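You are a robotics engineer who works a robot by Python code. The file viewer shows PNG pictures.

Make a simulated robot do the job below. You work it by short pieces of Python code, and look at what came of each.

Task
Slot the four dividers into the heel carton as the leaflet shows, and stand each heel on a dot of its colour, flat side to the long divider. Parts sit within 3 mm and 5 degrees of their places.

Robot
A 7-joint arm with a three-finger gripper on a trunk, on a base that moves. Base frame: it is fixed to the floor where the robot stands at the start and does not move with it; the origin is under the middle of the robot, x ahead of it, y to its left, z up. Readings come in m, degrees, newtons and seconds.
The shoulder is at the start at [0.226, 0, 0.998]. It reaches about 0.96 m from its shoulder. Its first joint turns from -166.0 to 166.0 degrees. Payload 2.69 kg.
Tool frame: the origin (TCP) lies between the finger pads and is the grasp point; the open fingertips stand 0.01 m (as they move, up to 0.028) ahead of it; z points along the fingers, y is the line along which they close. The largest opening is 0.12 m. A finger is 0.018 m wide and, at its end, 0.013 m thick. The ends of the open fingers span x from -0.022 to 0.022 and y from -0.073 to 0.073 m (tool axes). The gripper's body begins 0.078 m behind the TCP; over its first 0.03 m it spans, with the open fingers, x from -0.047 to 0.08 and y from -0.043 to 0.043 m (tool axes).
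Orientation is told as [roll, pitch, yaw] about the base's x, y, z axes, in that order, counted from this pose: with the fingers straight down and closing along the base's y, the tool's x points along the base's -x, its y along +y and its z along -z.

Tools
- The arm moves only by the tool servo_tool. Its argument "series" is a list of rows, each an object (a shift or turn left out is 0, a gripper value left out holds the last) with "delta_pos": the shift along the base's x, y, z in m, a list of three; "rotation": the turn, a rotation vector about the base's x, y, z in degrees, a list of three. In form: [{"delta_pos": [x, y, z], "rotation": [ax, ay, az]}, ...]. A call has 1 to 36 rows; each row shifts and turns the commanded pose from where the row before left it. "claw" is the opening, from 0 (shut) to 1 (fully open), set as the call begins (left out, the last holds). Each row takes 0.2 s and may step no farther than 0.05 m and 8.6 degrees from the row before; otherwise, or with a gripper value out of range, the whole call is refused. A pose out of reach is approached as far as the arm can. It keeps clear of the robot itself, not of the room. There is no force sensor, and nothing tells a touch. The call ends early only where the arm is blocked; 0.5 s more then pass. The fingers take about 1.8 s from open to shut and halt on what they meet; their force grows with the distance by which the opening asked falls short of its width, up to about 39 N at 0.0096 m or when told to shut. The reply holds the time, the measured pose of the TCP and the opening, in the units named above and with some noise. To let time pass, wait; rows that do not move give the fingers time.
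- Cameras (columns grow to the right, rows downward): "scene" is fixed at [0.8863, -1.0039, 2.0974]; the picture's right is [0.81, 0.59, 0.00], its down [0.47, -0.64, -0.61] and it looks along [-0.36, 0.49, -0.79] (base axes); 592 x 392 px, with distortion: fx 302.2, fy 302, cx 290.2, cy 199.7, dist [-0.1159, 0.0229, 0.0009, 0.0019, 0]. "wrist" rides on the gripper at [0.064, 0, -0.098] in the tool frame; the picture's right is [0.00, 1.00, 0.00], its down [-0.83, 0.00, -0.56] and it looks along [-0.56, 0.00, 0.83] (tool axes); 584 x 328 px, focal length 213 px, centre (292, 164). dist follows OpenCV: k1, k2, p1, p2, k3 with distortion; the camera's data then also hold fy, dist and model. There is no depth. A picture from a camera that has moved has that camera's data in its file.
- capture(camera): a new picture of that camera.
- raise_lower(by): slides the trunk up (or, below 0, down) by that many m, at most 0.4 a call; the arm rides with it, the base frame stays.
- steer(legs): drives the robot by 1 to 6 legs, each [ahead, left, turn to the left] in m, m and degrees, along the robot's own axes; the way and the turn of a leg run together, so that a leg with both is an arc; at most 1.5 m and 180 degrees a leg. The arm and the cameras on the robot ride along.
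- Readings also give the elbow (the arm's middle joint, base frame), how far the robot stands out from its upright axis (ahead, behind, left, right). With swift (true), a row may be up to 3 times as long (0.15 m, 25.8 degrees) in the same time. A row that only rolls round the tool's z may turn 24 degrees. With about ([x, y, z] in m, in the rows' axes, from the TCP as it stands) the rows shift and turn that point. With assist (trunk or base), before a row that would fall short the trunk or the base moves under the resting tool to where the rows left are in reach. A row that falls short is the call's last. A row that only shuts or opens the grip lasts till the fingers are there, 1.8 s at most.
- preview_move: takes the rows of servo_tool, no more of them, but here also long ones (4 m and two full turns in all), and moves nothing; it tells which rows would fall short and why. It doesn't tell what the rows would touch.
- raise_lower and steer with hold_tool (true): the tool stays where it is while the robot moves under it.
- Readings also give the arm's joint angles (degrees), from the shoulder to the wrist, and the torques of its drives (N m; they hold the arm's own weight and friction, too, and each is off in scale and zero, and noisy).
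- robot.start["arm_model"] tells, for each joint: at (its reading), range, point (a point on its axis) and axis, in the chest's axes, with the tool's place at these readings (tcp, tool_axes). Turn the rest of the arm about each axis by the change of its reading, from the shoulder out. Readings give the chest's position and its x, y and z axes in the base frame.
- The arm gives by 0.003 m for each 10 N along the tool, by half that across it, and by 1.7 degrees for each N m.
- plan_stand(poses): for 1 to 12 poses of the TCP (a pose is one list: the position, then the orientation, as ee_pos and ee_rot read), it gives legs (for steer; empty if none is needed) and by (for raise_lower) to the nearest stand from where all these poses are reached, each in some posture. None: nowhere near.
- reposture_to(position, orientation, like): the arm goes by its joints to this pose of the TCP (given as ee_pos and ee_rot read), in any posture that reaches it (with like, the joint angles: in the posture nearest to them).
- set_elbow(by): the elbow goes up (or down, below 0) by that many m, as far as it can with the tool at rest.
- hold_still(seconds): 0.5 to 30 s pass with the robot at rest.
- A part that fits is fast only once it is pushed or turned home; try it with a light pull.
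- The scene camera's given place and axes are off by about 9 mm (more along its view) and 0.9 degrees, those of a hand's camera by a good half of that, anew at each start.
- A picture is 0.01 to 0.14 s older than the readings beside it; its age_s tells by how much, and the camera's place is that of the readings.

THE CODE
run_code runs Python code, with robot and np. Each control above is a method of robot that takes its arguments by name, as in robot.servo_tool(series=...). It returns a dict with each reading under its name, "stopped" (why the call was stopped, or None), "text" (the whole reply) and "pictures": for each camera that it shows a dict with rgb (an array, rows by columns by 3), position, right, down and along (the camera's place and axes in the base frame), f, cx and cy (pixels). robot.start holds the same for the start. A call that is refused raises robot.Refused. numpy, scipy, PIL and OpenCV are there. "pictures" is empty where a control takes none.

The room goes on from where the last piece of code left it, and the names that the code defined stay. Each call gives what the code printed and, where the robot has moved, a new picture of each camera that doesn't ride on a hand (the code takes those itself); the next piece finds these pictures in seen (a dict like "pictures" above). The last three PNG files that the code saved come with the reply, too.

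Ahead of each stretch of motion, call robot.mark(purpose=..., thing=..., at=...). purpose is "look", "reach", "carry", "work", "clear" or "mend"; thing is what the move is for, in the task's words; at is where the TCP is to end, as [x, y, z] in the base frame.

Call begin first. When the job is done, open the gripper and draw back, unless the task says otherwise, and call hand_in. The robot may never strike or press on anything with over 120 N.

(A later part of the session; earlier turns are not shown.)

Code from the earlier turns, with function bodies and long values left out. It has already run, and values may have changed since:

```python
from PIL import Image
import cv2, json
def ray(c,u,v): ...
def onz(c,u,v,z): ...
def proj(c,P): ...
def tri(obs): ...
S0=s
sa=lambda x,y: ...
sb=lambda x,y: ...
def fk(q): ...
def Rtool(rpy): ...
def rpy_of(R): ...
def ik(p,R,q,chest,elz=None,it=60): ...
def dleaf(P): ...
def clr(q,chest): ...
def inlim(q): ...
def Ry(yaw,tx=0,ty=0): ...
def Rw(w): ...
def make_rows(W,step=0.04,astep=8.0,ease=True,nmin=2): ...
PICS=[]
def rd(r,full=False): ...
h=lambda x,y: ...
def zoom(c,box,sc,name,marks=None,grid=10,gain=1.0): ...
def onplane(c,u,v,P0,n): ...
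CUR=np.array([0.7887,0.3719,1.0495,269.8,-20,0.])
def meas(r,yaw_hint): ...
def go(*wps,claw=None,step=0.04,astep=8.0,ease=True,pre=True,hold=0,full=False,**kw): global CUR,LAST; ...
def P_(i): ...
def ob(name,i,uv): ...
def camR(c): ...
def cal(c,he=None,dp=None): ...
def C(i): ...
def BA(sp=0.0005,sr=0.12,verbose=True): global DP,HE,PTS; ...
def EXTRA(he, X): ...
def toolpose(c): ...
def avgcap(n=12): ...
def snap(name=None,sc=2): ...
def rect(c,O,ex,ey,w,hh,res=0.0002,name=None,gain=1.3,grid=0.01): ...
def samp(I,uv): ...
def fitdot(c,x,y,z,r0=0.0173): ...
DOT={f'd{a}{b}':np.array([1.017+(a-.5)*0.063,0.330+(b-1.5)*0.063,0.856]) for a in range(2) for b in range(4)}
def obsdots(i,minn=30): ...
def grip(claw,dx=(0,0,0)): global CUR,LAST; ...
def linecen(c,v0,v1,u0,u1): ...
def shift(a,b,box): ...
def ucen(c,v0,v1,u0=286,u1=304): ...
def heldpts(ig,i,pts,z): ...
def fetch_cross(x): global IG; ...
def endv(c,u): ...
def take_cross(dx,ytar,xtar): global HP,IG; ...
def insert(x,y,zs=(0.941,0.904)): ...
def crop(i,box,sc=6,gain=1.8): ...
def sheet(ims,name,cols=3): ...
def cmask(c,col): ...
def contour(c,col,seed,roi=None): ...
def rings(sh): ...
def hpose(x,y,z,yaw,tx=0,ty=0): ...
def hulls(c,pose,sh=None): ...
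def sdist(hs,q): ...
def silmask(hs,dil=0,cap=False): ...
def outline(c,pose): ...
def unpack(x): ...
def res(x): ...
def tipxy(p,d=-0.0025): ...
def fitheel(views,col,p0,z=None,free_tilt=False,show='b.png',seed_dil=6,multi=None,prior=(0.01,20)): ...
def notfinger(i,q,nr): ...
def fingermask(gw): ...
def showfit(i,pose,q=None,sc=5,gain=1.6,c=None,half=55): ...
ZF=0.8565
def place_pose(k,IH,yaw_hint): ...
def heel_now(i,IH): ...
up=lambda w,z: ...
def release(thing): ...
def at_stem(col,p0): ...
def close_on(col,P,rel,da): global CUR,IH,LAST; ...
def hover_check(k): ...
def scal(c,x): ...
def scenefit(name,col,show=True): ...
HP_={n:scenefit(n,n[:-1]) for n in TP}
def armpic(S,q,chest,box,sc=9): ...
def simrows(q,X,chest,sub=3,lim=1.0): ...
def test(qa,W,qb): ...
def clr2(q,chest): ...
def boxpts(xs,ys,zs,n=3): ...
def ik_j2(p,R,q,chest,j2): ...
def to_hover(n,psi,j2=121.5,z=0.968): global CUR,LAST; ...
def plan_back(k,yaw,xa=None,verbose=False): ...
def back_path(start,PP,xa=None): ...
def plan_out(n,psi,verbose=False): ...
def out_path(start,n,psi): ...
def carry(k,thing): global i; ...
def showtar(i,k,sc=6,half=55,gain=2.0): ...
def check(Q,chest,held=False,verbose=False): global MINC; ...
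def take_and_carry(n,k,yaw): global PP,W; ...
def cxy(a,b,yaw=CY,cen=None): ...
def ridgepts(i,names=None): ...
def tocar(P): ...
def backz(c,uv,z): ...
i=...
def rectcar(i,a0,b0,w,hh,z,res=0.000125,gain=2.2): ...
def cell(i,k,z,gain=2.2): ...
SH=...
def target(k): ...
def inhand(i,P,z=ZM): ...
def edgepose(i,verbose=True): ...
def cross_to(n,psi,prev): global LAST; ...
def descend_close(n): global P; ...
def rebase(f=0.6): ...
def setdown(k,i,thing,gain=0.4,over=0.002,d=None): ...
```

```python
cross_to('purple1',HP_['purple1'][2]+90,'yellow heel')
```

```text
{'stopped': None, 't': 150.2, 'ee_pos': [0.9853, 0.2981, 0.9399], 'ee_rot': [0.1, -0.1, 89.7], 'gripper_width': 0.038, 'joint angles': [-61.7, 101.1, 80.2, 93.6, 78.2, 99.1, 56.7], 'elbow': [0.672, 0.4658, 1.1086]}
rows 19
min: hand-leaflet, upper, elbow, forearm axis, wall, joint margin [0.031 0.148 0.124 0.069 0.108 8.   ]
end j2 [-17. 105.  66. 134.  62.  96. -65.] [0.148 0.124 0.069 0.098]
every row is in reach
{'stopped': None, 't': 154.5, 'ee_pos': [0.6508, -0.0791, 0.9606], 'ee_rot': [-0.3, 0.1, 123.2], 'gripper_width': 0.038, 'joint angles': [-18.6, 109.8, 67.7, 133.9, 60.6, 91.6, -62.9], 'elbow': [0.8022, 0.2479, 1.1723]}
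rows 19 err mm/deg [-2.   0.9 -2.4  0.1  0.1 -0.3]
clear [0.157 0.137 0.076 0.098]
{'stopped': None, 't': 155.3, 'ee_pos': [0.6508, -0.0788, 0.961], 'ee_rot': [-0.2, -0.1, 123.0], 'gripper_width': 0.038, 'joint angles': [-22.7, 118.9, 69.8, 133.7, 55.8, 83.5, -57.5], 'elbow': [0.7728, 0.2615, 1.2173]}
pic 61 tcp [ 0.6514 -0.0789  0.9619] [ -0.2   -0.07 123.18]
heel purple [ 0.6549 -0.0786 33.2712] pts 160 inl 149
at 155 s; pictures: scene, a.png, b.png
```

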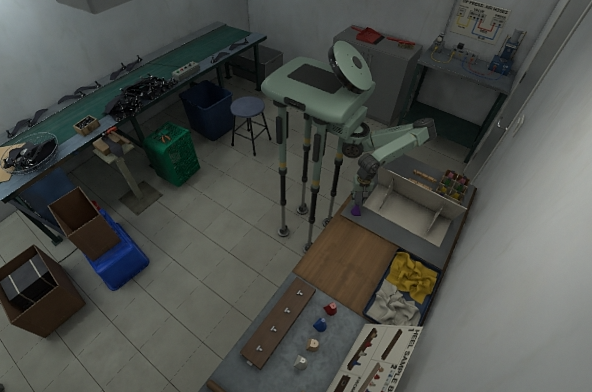

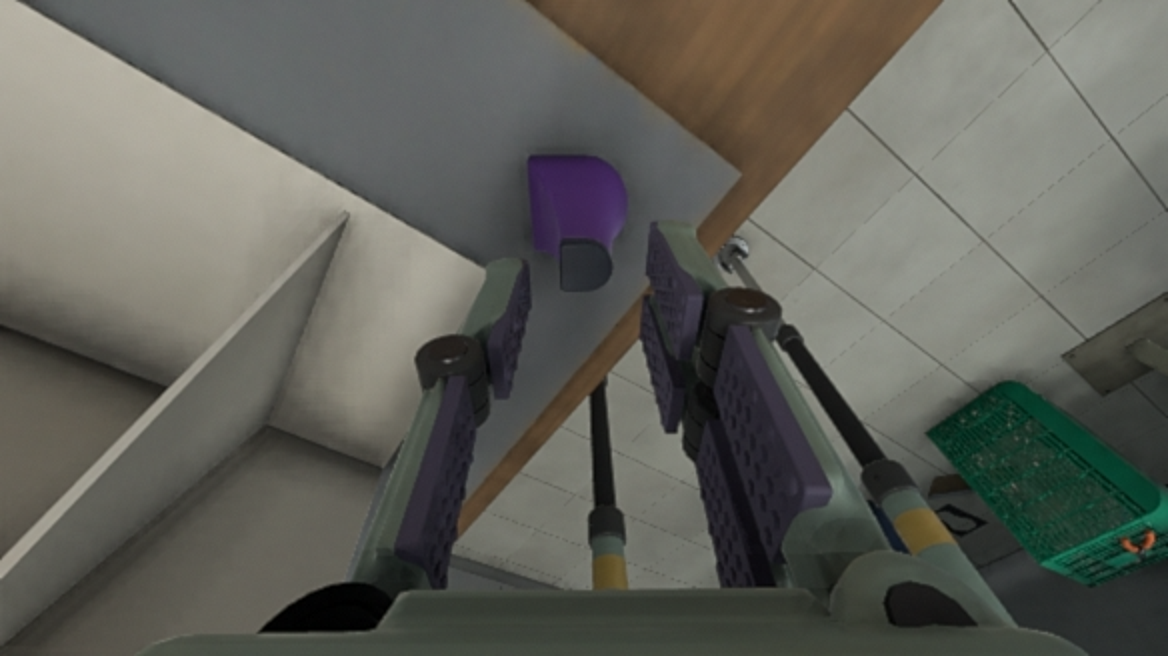

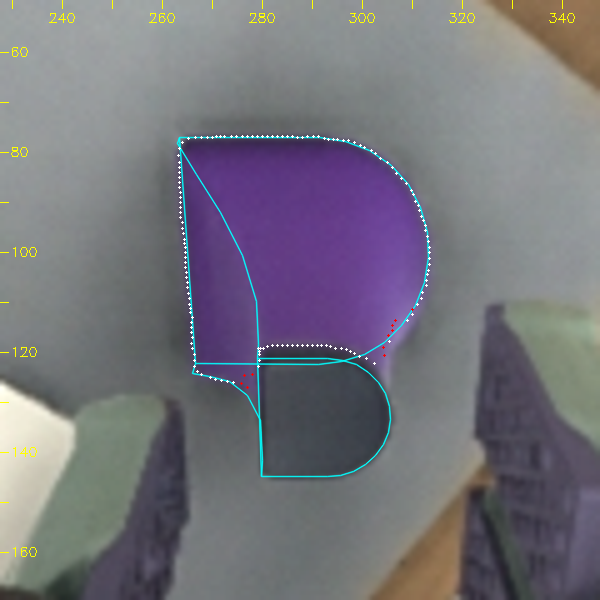

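```python
if descend_close('purple1'): PP,W=plan_back('d10',270,verbose=True)
```

```text
{'stopped': None, 't': 156.2, 'ee_pos': [0.6514, -0.0808, 0.9334], 'ee_rot': [0.1, 0.0, 123.1], 'gripper_width': 0.038, 'joint angles': [-19.4, 111.0, 72.5, 135.9, 63.1, 86.4, -62.1], 'elbow': [0.8005, 0.2492, 1.1747]}
rows 2 err mm/deg [-1.2 -0.7 -0.6 -0.2 -0.1  0.1]
clear [0.159 0.135 0.058 0.098]
pic 62 tcp [ 0.6519 -0.0811  0.933 ] [  0.09   0.07 123.27]
heel purple [ 0.6548 -0.0797 33.2069] pts 191 inl 135
tip rel tool [ 0.0004 -0.0007  0.026 ] turn off -0.1
{'stopped': None, 't': 156.9, 'ee_pos': [0.6524, -0.0796, 0.9331], 'ee_rot': [0.1, 0.0, 123.1], 'gripper_width': 0.0206, 'joint angles': [-18.8, 108.7, 72.1, 136.0, 64.4, 88.3, -63.1], 'elbow': [0.8062, 0.2483, 1.1639]}
pic 63 tcp [ 0.6529 -0.0797  0.9337] [  0.1    0.   123.24]
heel purple [ 0.6548 -0.0785 33.0614] pts 150 inl 108
in hand [-0.0004 -0.002   0.0812] -89.8 gw 0.0206
[  1.0527   0.2343   0.9377 269.8193   0.0047  -0.0954] rows 25
[ 0.654 -0.079  0.93 ] [-19. 109.  72. 136.  64.  88. -63.] ez 1.16 [ 0.045  0.155  0.129  0.053  0.42  11.   ]
[ 0.654 -0.079  0.952] [-19. 110.  69. 134.  61.  90. -62.] ez 1.169 [ 0.034  0.157  0.137  0.071  0.42  12.697]
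[ 0.655 -0.083  0.997] [-19. 112.  63. 130.  57.  94. -62.] ez 1.187 [ 0.033  0.162  0.154  0.108  0.419 11.547]
[ 0.66  -0.091  1.04 ] [-19. 116.  59. 126.  54.  96. -64.] ez 1.208 [0.039 0.167 0.175 0.144 0.414 8.15 ]
[ 0.669 -0.094  1.084] [-20. 118.  54. 122.  53.  99. -67.] ez 1.222 [0.054 0.172 0.198 0.177 0.404 6.   ]
[ 0.687 -0.092  1.118] [-21. 118.  50. 118.  55. 102. -72.] ez 1.224 [0.054 0.175 0.214 0.198 0.385 6.   ]
[ 0.707 -0.088  1.144] [-23. 118.  47. 116.  57. 104. -75.] ez 1.225 [0.062 0.178 0.229 0.215 0.365 6.   ]
[ 0.728 -0.084  1.166] [-25. 118.  45. 113.  60. 105. -79.] ez 1.226 [0.068 0.181 0.241 0.23  0.345 6.   ]
[ 0.75  -0.078  1.186] [-26. 118.  44. 110.  62. 105. -82.] ez 1.226 [0.071 0.183 0.253 0.243 0.326 6.   ]
[ 0.772 -0.066  1.206] [-29. 118.  43. 107.  63. 106. -85.] ez 1.227 [0.074 0.186 0.267 0.258 0.306 6.   ]
[ 0.794 -0.049  1.222] [-32. 118.  42. 104.  64. 106. -88.] ez 1.226 [0.066 0.19  0.283 0.274 0.288 6.137]
[ 0.815 -0.029  1.233] [-35. 117.  41. 102.  64. 106. -91.] ez 1.224 [0.056 0.193 0.298 0.287 0.27  6.631]
[ 0.832 -0.009  1.234] [-38. 117.  41. 101.  65. 106. -95.] ez 1.219 [0.044 0.196 0.31  0.296 0.251 7.475]
[0.845 0.015 1.234] [-41. 116.  41. 101.  65. 106. -99.] ez 1.214 [0.032 0.199 0.324 0.306 0.238 8.383]
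[0.857 0.04  1.233] [ -44.  115.   41.  100.   65.  106. -103.] ez 1.21 [0.031 0.202 0.338 0.317 0.227 8.582]
[0.87  0.065 1.231] [ -47.  114.   41.   99.   65.  107. -107.] ez 1.206 [0.041 0.204 0.351 0.328 0.217 8.178]
[0.887 0.088 1.226] [ -49.  114.   43.   97.   66.  107. -110.] ez 1.203 [0.048 0.205 0.36  0.335 0.203 7.91 ]
[0.905 0.108 1.213] [ -50.  113.   46.   96.   66.  107. -114.] ez 1.198 [0.05  0.206 0.365 0.336 0.187 7.64 ]
[0.924 0.128 1.193] [ -51.  112.   49.   94.   67.  108. -117.] ez 1.192 [0.058 0.206 0.366 0.332 0.171 7.333]
[0.945 0.148 1.169] [ -51.  111.   53.   91.   68.  108. -120.] ez 1.185 [0.064 0.205 0.365 0.325 0.152 6.977]
[0.969 0.168 1.141] [ -51.  110.   58.   88.   70.  108. -122.] ez 1.178 [0.071 0.204 0.362 0.313 0.127 6.576]
[0.997 0.189 1.113] [ -49.  110.   64.   83.   72.  109. -123.] ez 1.173 [0.077 0.202 0.354 0.3   0.098 6.   ]
[1.026 0.207 1.084] [ -46.  111.   71.   76.   73.  109. -123.] ez 1.172 [0.081 0.199 0.344 0.285 0.069 6.   ]
[1.048 0.223 1.049] [ -43.  109.   75.   72.   76.  109. -123.] ez 1.158 [0.079 0.195 0.331 0.267 0.047 6.232]
[1.053 0.232 1.006] [ -45.  105.   78.   74.   78.  106. -123.] ez 1.137 [0.065 0.195 0.325 0.249 0.042 9.349]
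[1.054 0.235 0.984] [ -46.  103.   79.   76.   79.  104. -123.] ez 1.126 [ 0.056  0.195  0.321  0.24   0.041 11.054]
min: hand-leaflet, upper, elbow, forearm axis, wall, joint margin [0.031 0.155 0.129 0.053 0.041 6.   ]
every row is in reach
at 157 s; pictures: scene, a.png, b.png, c.png
```

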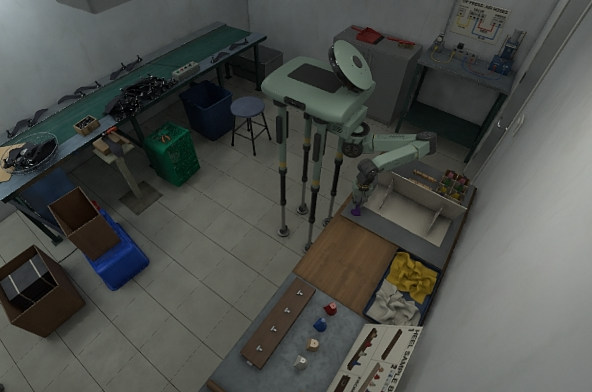

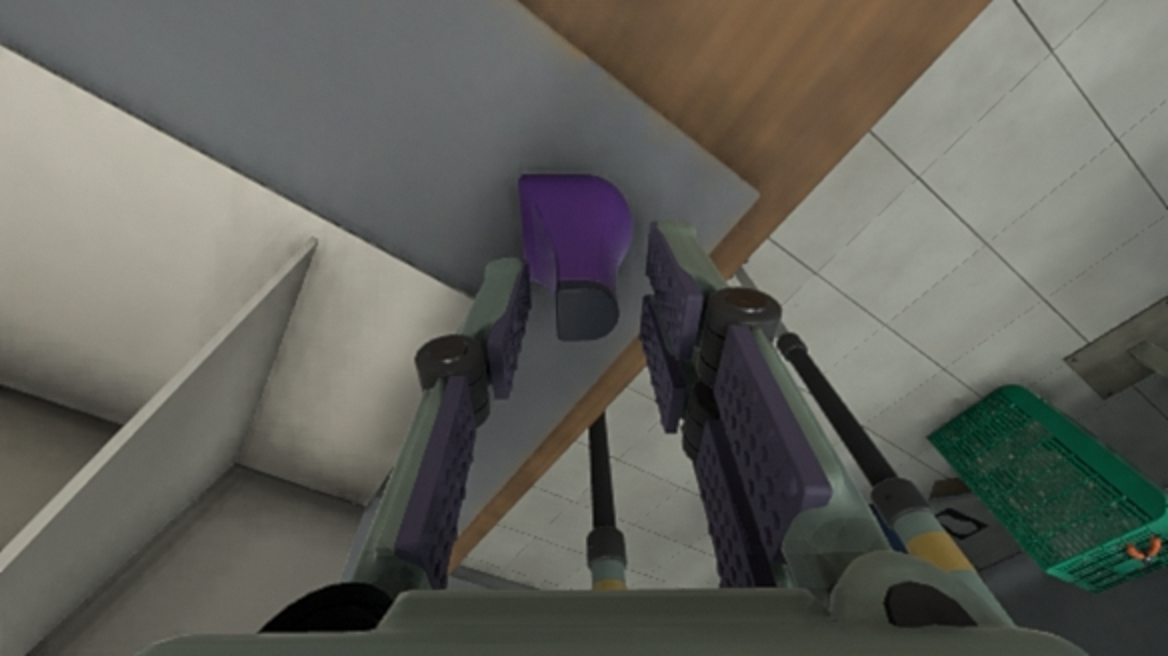

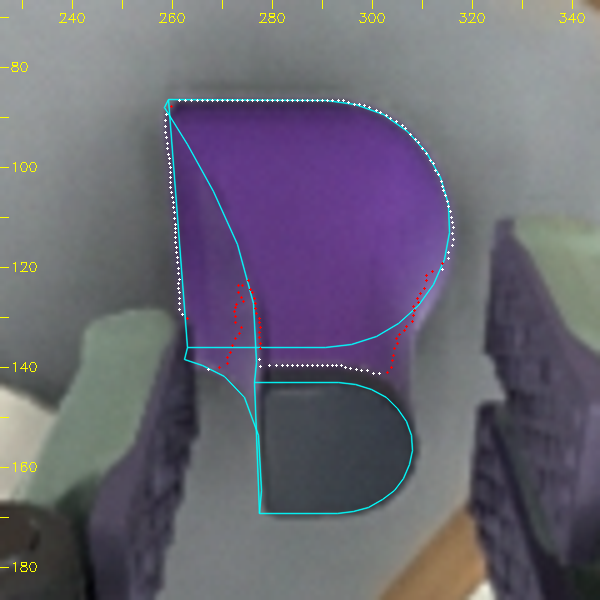

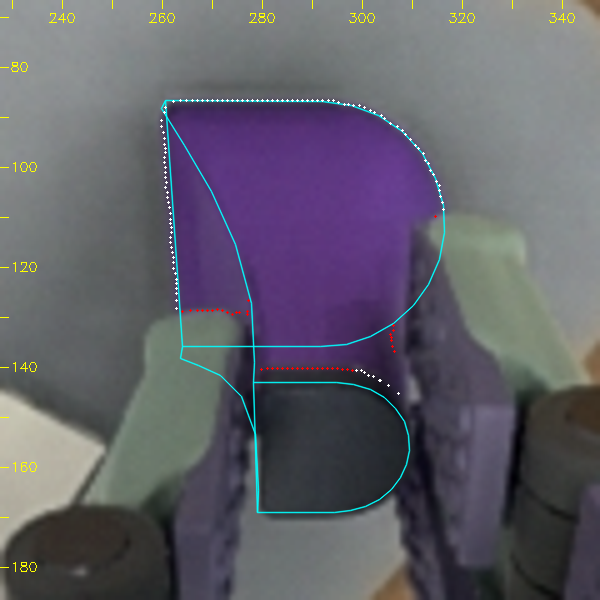

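```python
carry('d10','purple heel')
```

```text
{'stopped': None, 't': 162.6, 'ee_pos': [1.0501, 0.233, 0.9904], 'ee_rot': [0.1, -0.2, -90.2], 'gripper_width': 0.0206, 'joint angles': [-46.5, 107.4, 83.0, 76.6, 74.3, 100.4, -122.6], 'elbow': [0.7354, 0.3996, 1.1485]}
rows 25 err mm/deg [-2.6 -1.3  2.7 -0.  -0.2 -0. ]
pic 64 tcp [1.0504 0.2328 0.9898] [  0.1   -0.17 -90.04]
edges 64 92 55 [-0.3  0.3 -1.1] [ 0.07 -0.03  0.1 ] med mm 0.07
[1.0483 0.2325 0.9075] 179.88083017317027 [  1.0509   0.2339 179.64  ]
at 163 s; pictures: scene, a.png, b.png
```

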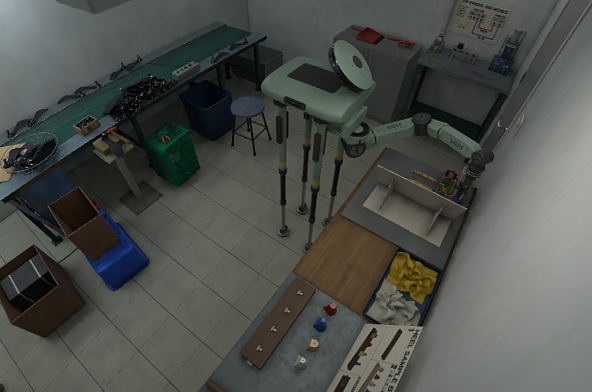

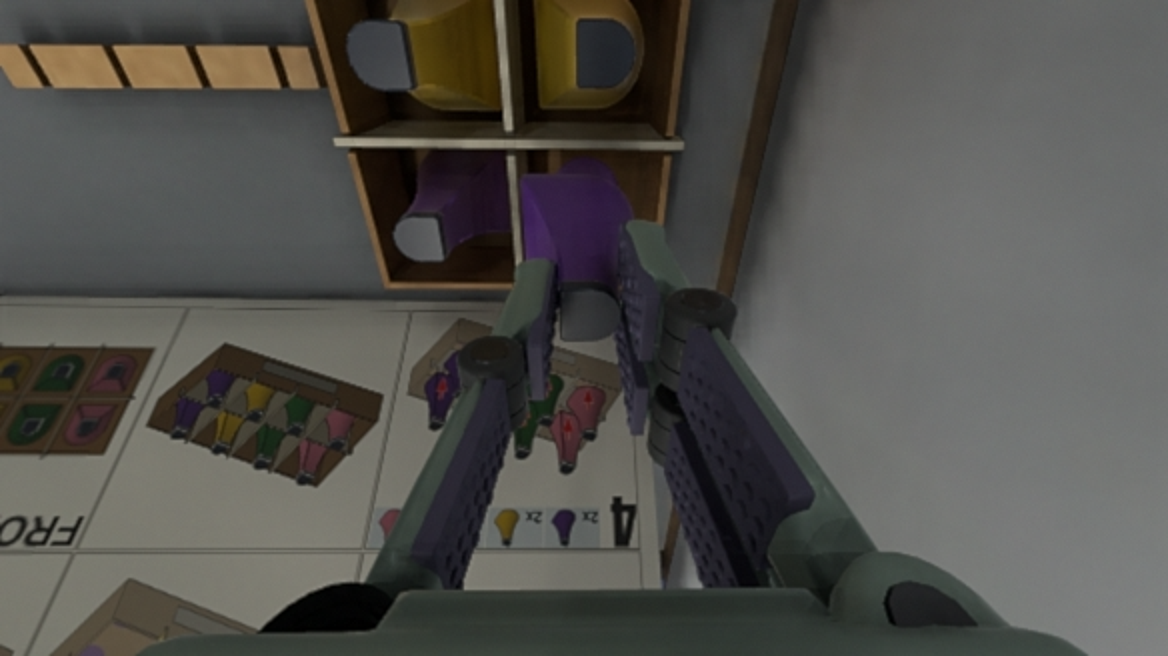

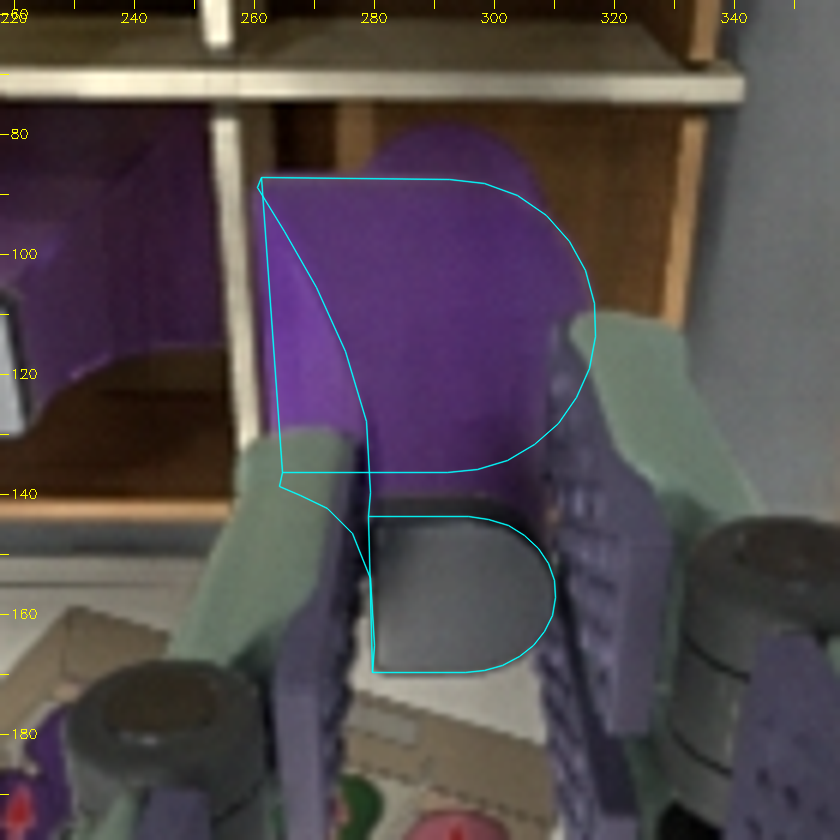

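```python
setdown('d10',i,'purple heel',d=np.array([0.0015,0.0007]))
sheet([cell(64,'d11',ZF+0.004),cell(64,'d11',0.9297),cell(64,'d01',0.9297),cell(64,'d00',0.9297)],'c.png',2)
```

```text
corr [1.5 0.7] -0.24083017317028066 -0.05096803090751678
{'stopped': None, 't': 164.1, 'ee_pos': [1.0533, 0.2362, 0.9365], 'ee_rot': [0.1, -0.2, -90.6], 'gripper_width': 0.0206, 'joint angles': [-47.4, 103.6, 86.0, 79.7, 77.0, 96.2, -123.0], 'elbow': [0.7369, 0.4047, 1.1273]}
rows 6 err mm/deg [-0.9  1.2  1.3 -0.2 -0.2 -0. ]
[-0.19, 17.75, -8.41, -1.73, 0.22, 0.19, 0.09]
pic 65 tcp [1.0536 0.236  0.9369] [ -0.02  -0.17 -90.49]
edges 65 70 40 [-0.6 -2.1 -0.2] [ 0.02 -0.03  0.06] med mm 0.05
heel at [1.0511 0.2333 0.8555] 179.39 err mm [ 0.2 -0.6] tilt [0.09 0.15]
at 164 s; pictures: scene, a.png, b.png, c.png
```

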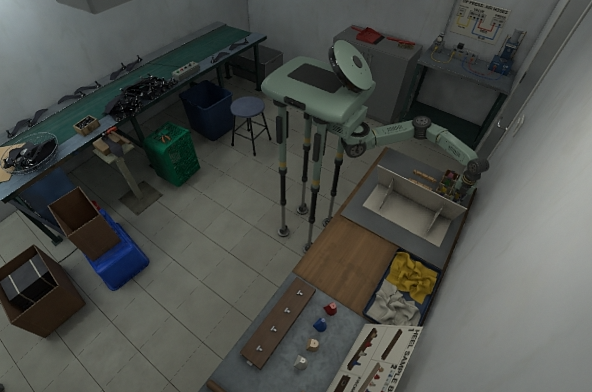

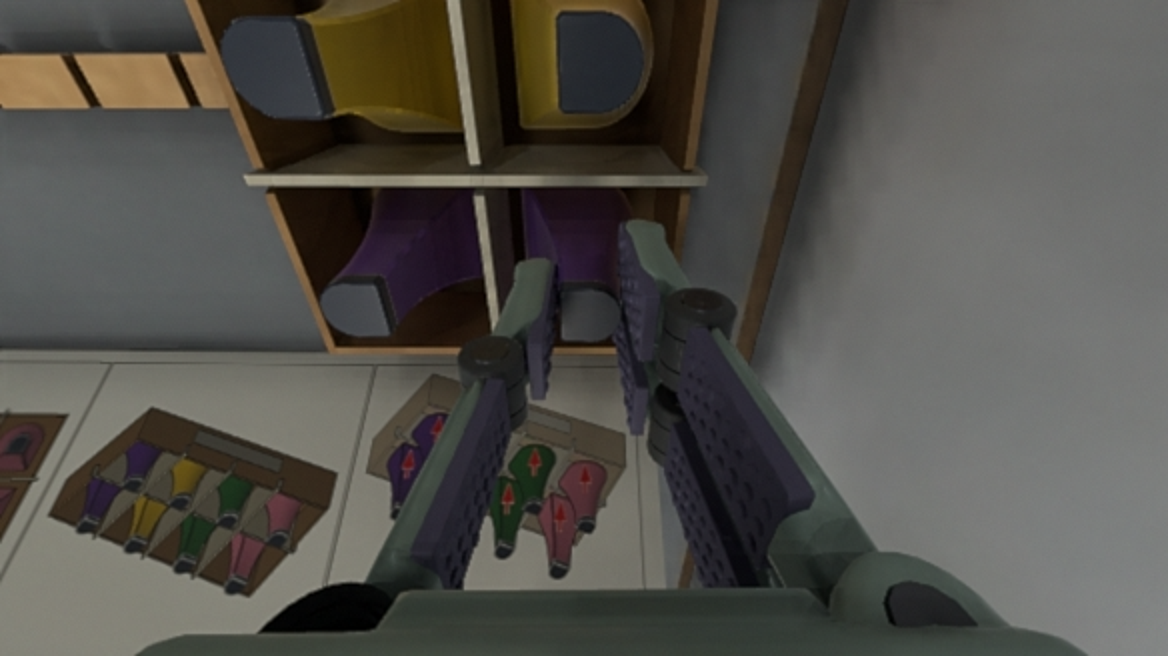

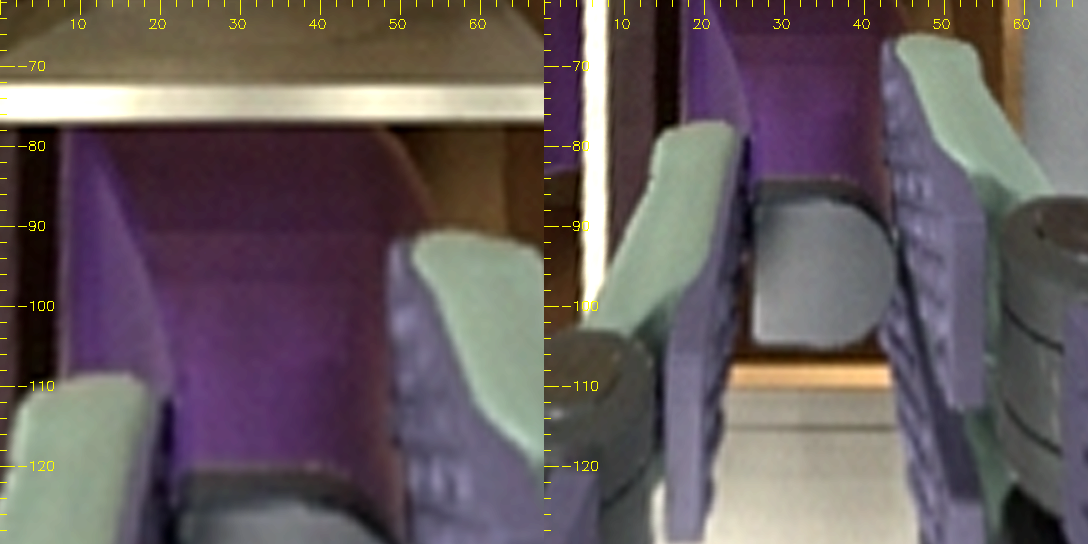

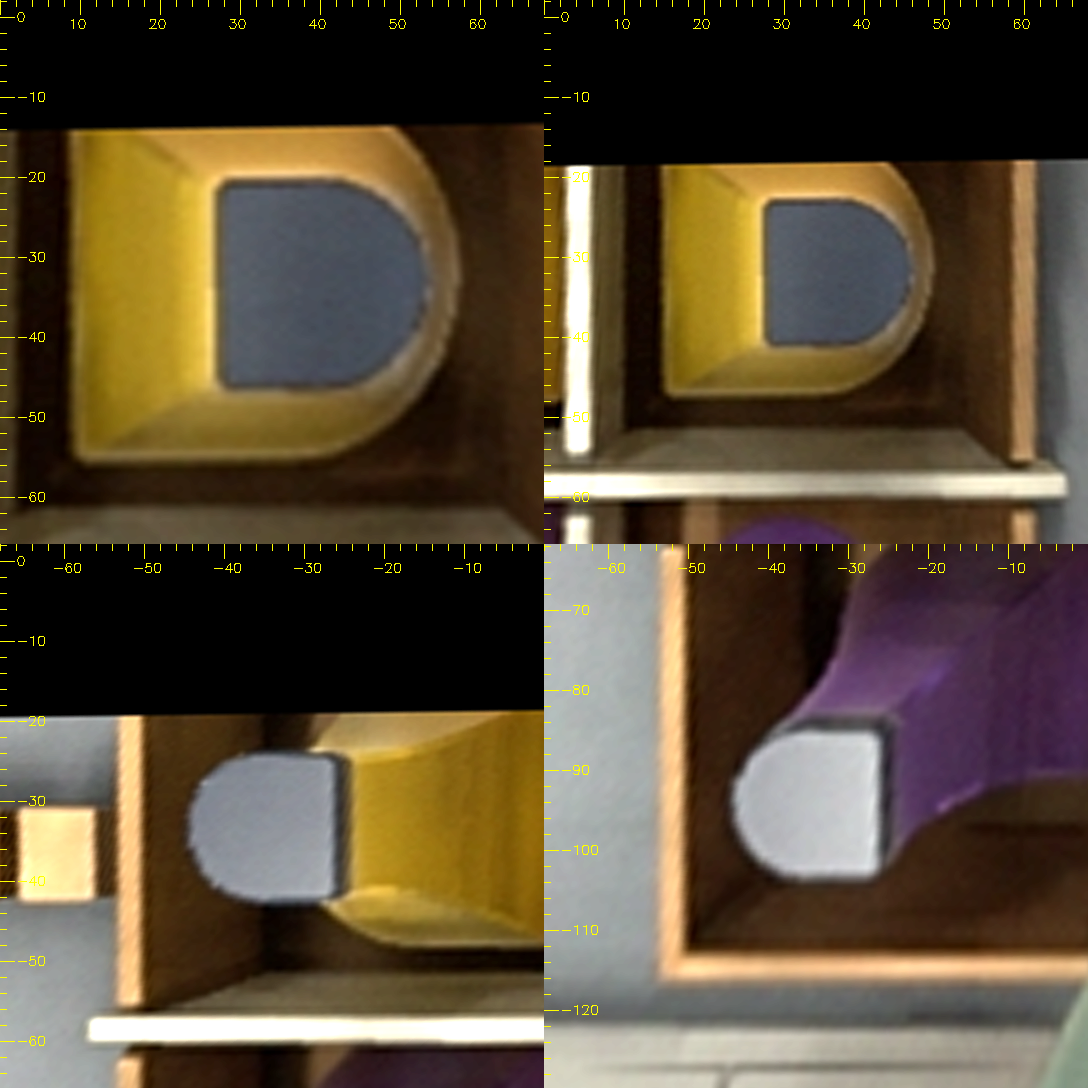

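```python
release('purple heel');p=CUR.copy()
robot.mark(purpose='clear',thing='heel carton',at=[0.995,0.395,1.075])
r=go(up(p,0.98),step=0.022,ease=False)
r=go([1.04,0.28,1.04,270],[0.995,0.395,1.075,270],step=0.035,claw=1.0,hold=1)
c=snap('a.png');j=len(PICS)-1;edgepose(j)
I=rectcar(j,-0.08,-0.145,0.16,0.29,0.9297,res=0.0002,gain=1.8)
Rg=rings(SH)[-1]
for k in DOT:
    T=target(k);t,R=hpose(T[0],T[1],ZF,T[2]);q=tocar(Rg@R.T+t)
    cv2.polylines(I,[np.round(np.c_[(q[:,0]+0.08)/0.0002,(0.145-q[:,1])/0.0002]).astype(np.int32)],True,(0,255,255),1,cv2.LINE_AA)
I2=rectcar(j,-0.08,-0.145,0.16,0.29,0.9025,res=0.0002,gain=1.8)
Image.fromarray(np.hstack([I,I2])).save('b.png')
S=robot.capture(camera='scene')['pictures']['scene']
print('shifts px',[shift(S0,S,b) for b in [(368,157,390,177),(358,196,374,208),(395,255,430,290),(300,300,340,350)]])
Image.fromarray(np.hstack([np.array(Image.fromarray(k['rgb']).crop((320,140,490,300)).resize((850,800),Image.BICUBIC)) for k in (S0,S)])).save('c.png')
```

```text
{'stopped': None, 't': 164.8, 'ee_pos': [1.0532, 0.2366, 0.9363], 'ee_rot': [0.1, -0.2, -90.6], 'gripper_width': 0.0385, 'joint angles': [-47.4, 103.6, 86.0, 79.8, 77.1, 96.2, -123.0], 'elbow': [0.7369, 0.4047, 1.1273]}
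{'stopped': None, 't': 165.7, 'ee_pos': [1.0543, 0.2341, 0.9819], 'ee_rot': [0.1, -0.2, -90.7], 'gripper_width': 0.038, 'joint angles': [-46.3, 107.0, 83.8, 76.3, 74.6, 99.7, -121.7], 'elbow': [0.7384, 0.3941, 1.1467]}
rows 2 err mm/deg [ 0.1 -0.9  1.9 -0.3 -0.2 -0. ]
{'stopped': None, 't': 167.6, 'ee_pos': [0.9931, 0.3948, 1.0753], 'ee_rot': [0.0, -0.1, -90.3], 'gripper_width': 0.1192, 'joint angles': [-62.2, 112.8, 76.7, 70.6, 71.8, 109.2, -104.0], 'elbow': [0.6585, 0.4463, 1.1826]}
rows 8 err mm/deg [-1.9 -0.2  0.3 -0.3 -0.1  0. ]
pic 66 tcp [0.993  0.3956 1.076 ] [  0.    -0.06 -90.21]
edges 66 178 103 [ 0.3 -0.9 -0.1] [ 0.08 -0.06  0.25] med mm 0.09
shifts px [(array([-0.04,  0.28]), 0.928), (array([ 0.2 , -0.11]), 0.987), (array([-0.  ,  0.06]), 0.994), (array([0.  , 0.02]), 0.999)]
at 168 s; pictures: scene, a.png, b.png, c.png
```

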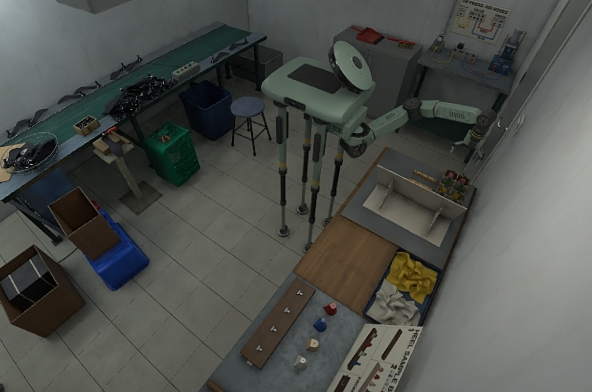

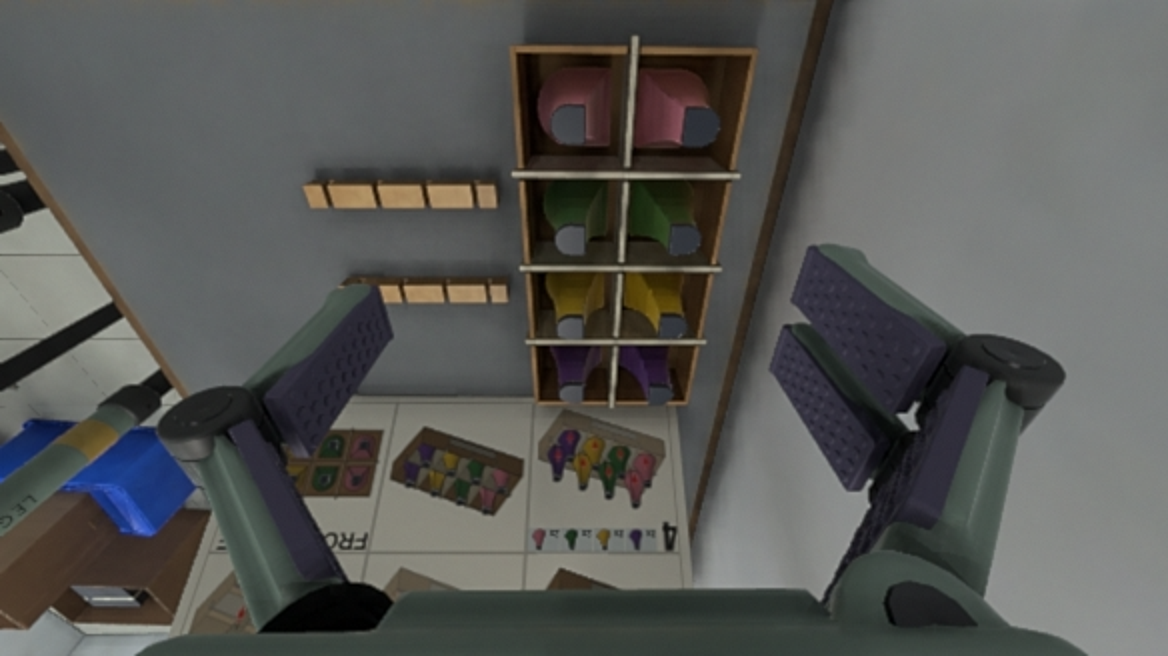

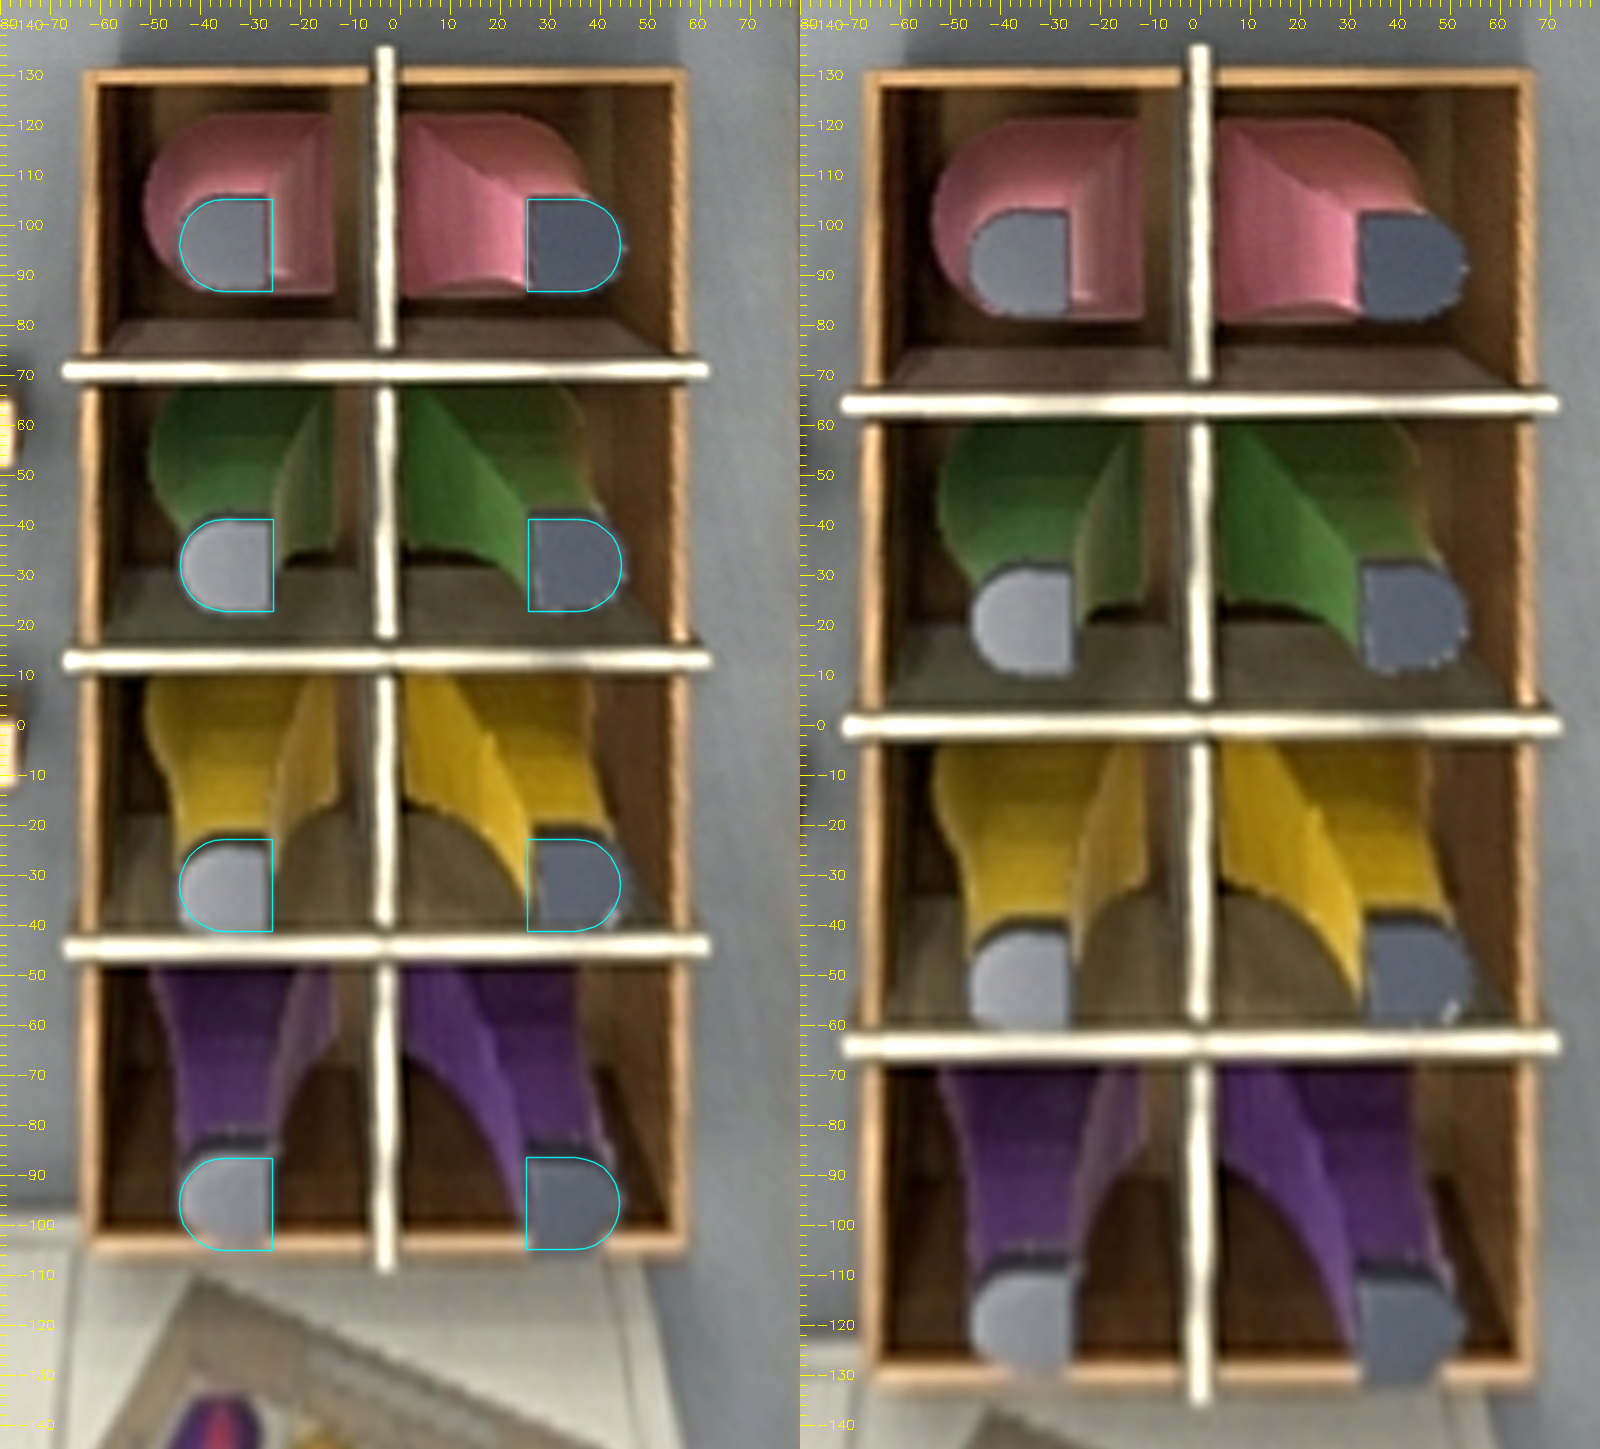

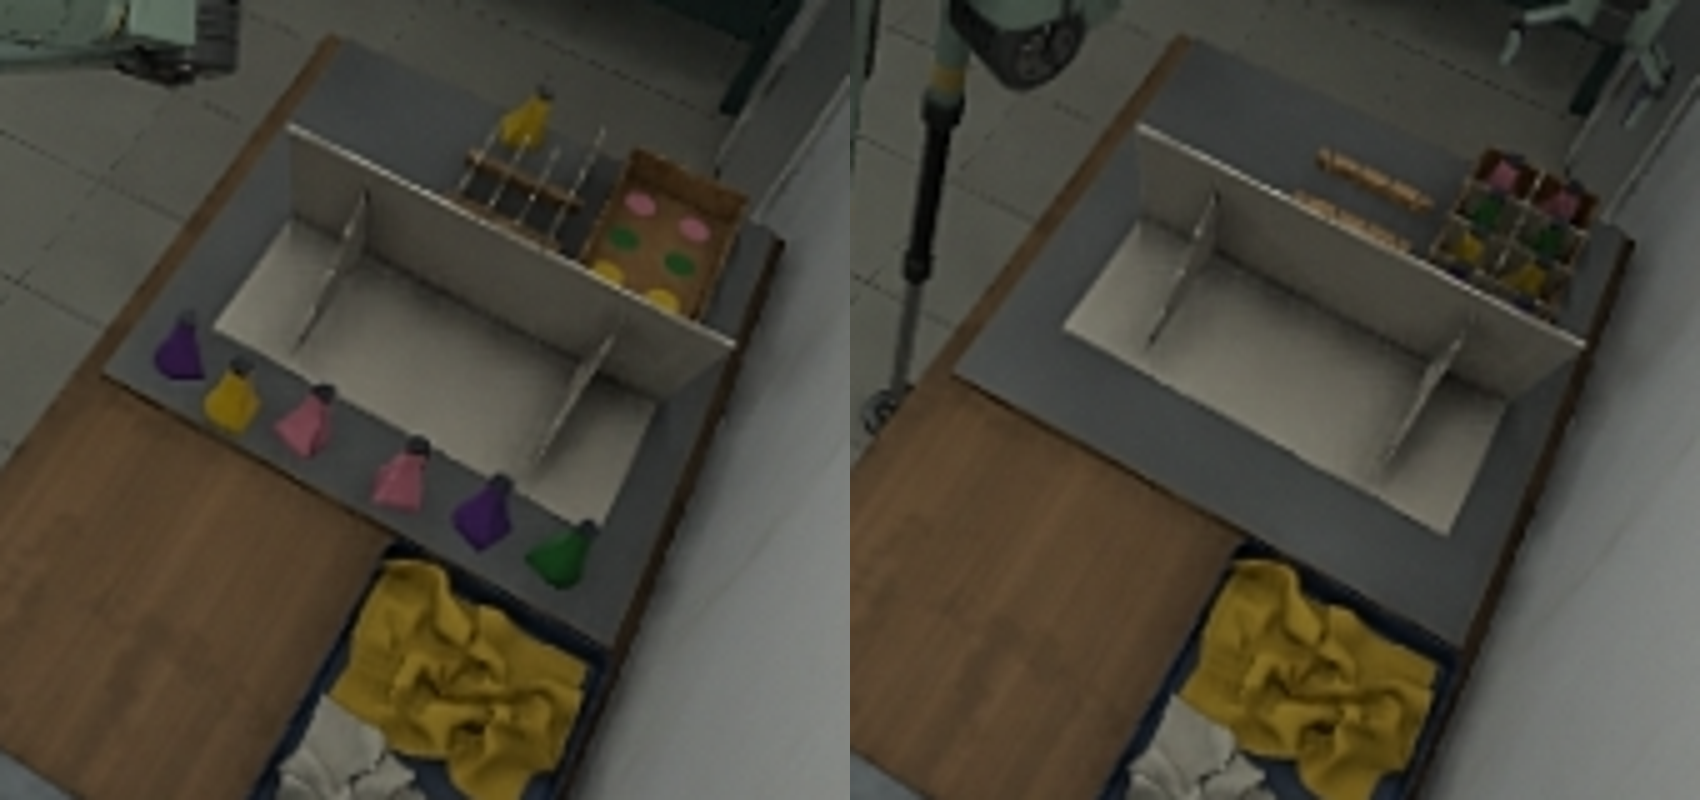

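Request:
hand_in()

```text
Handed in.
```

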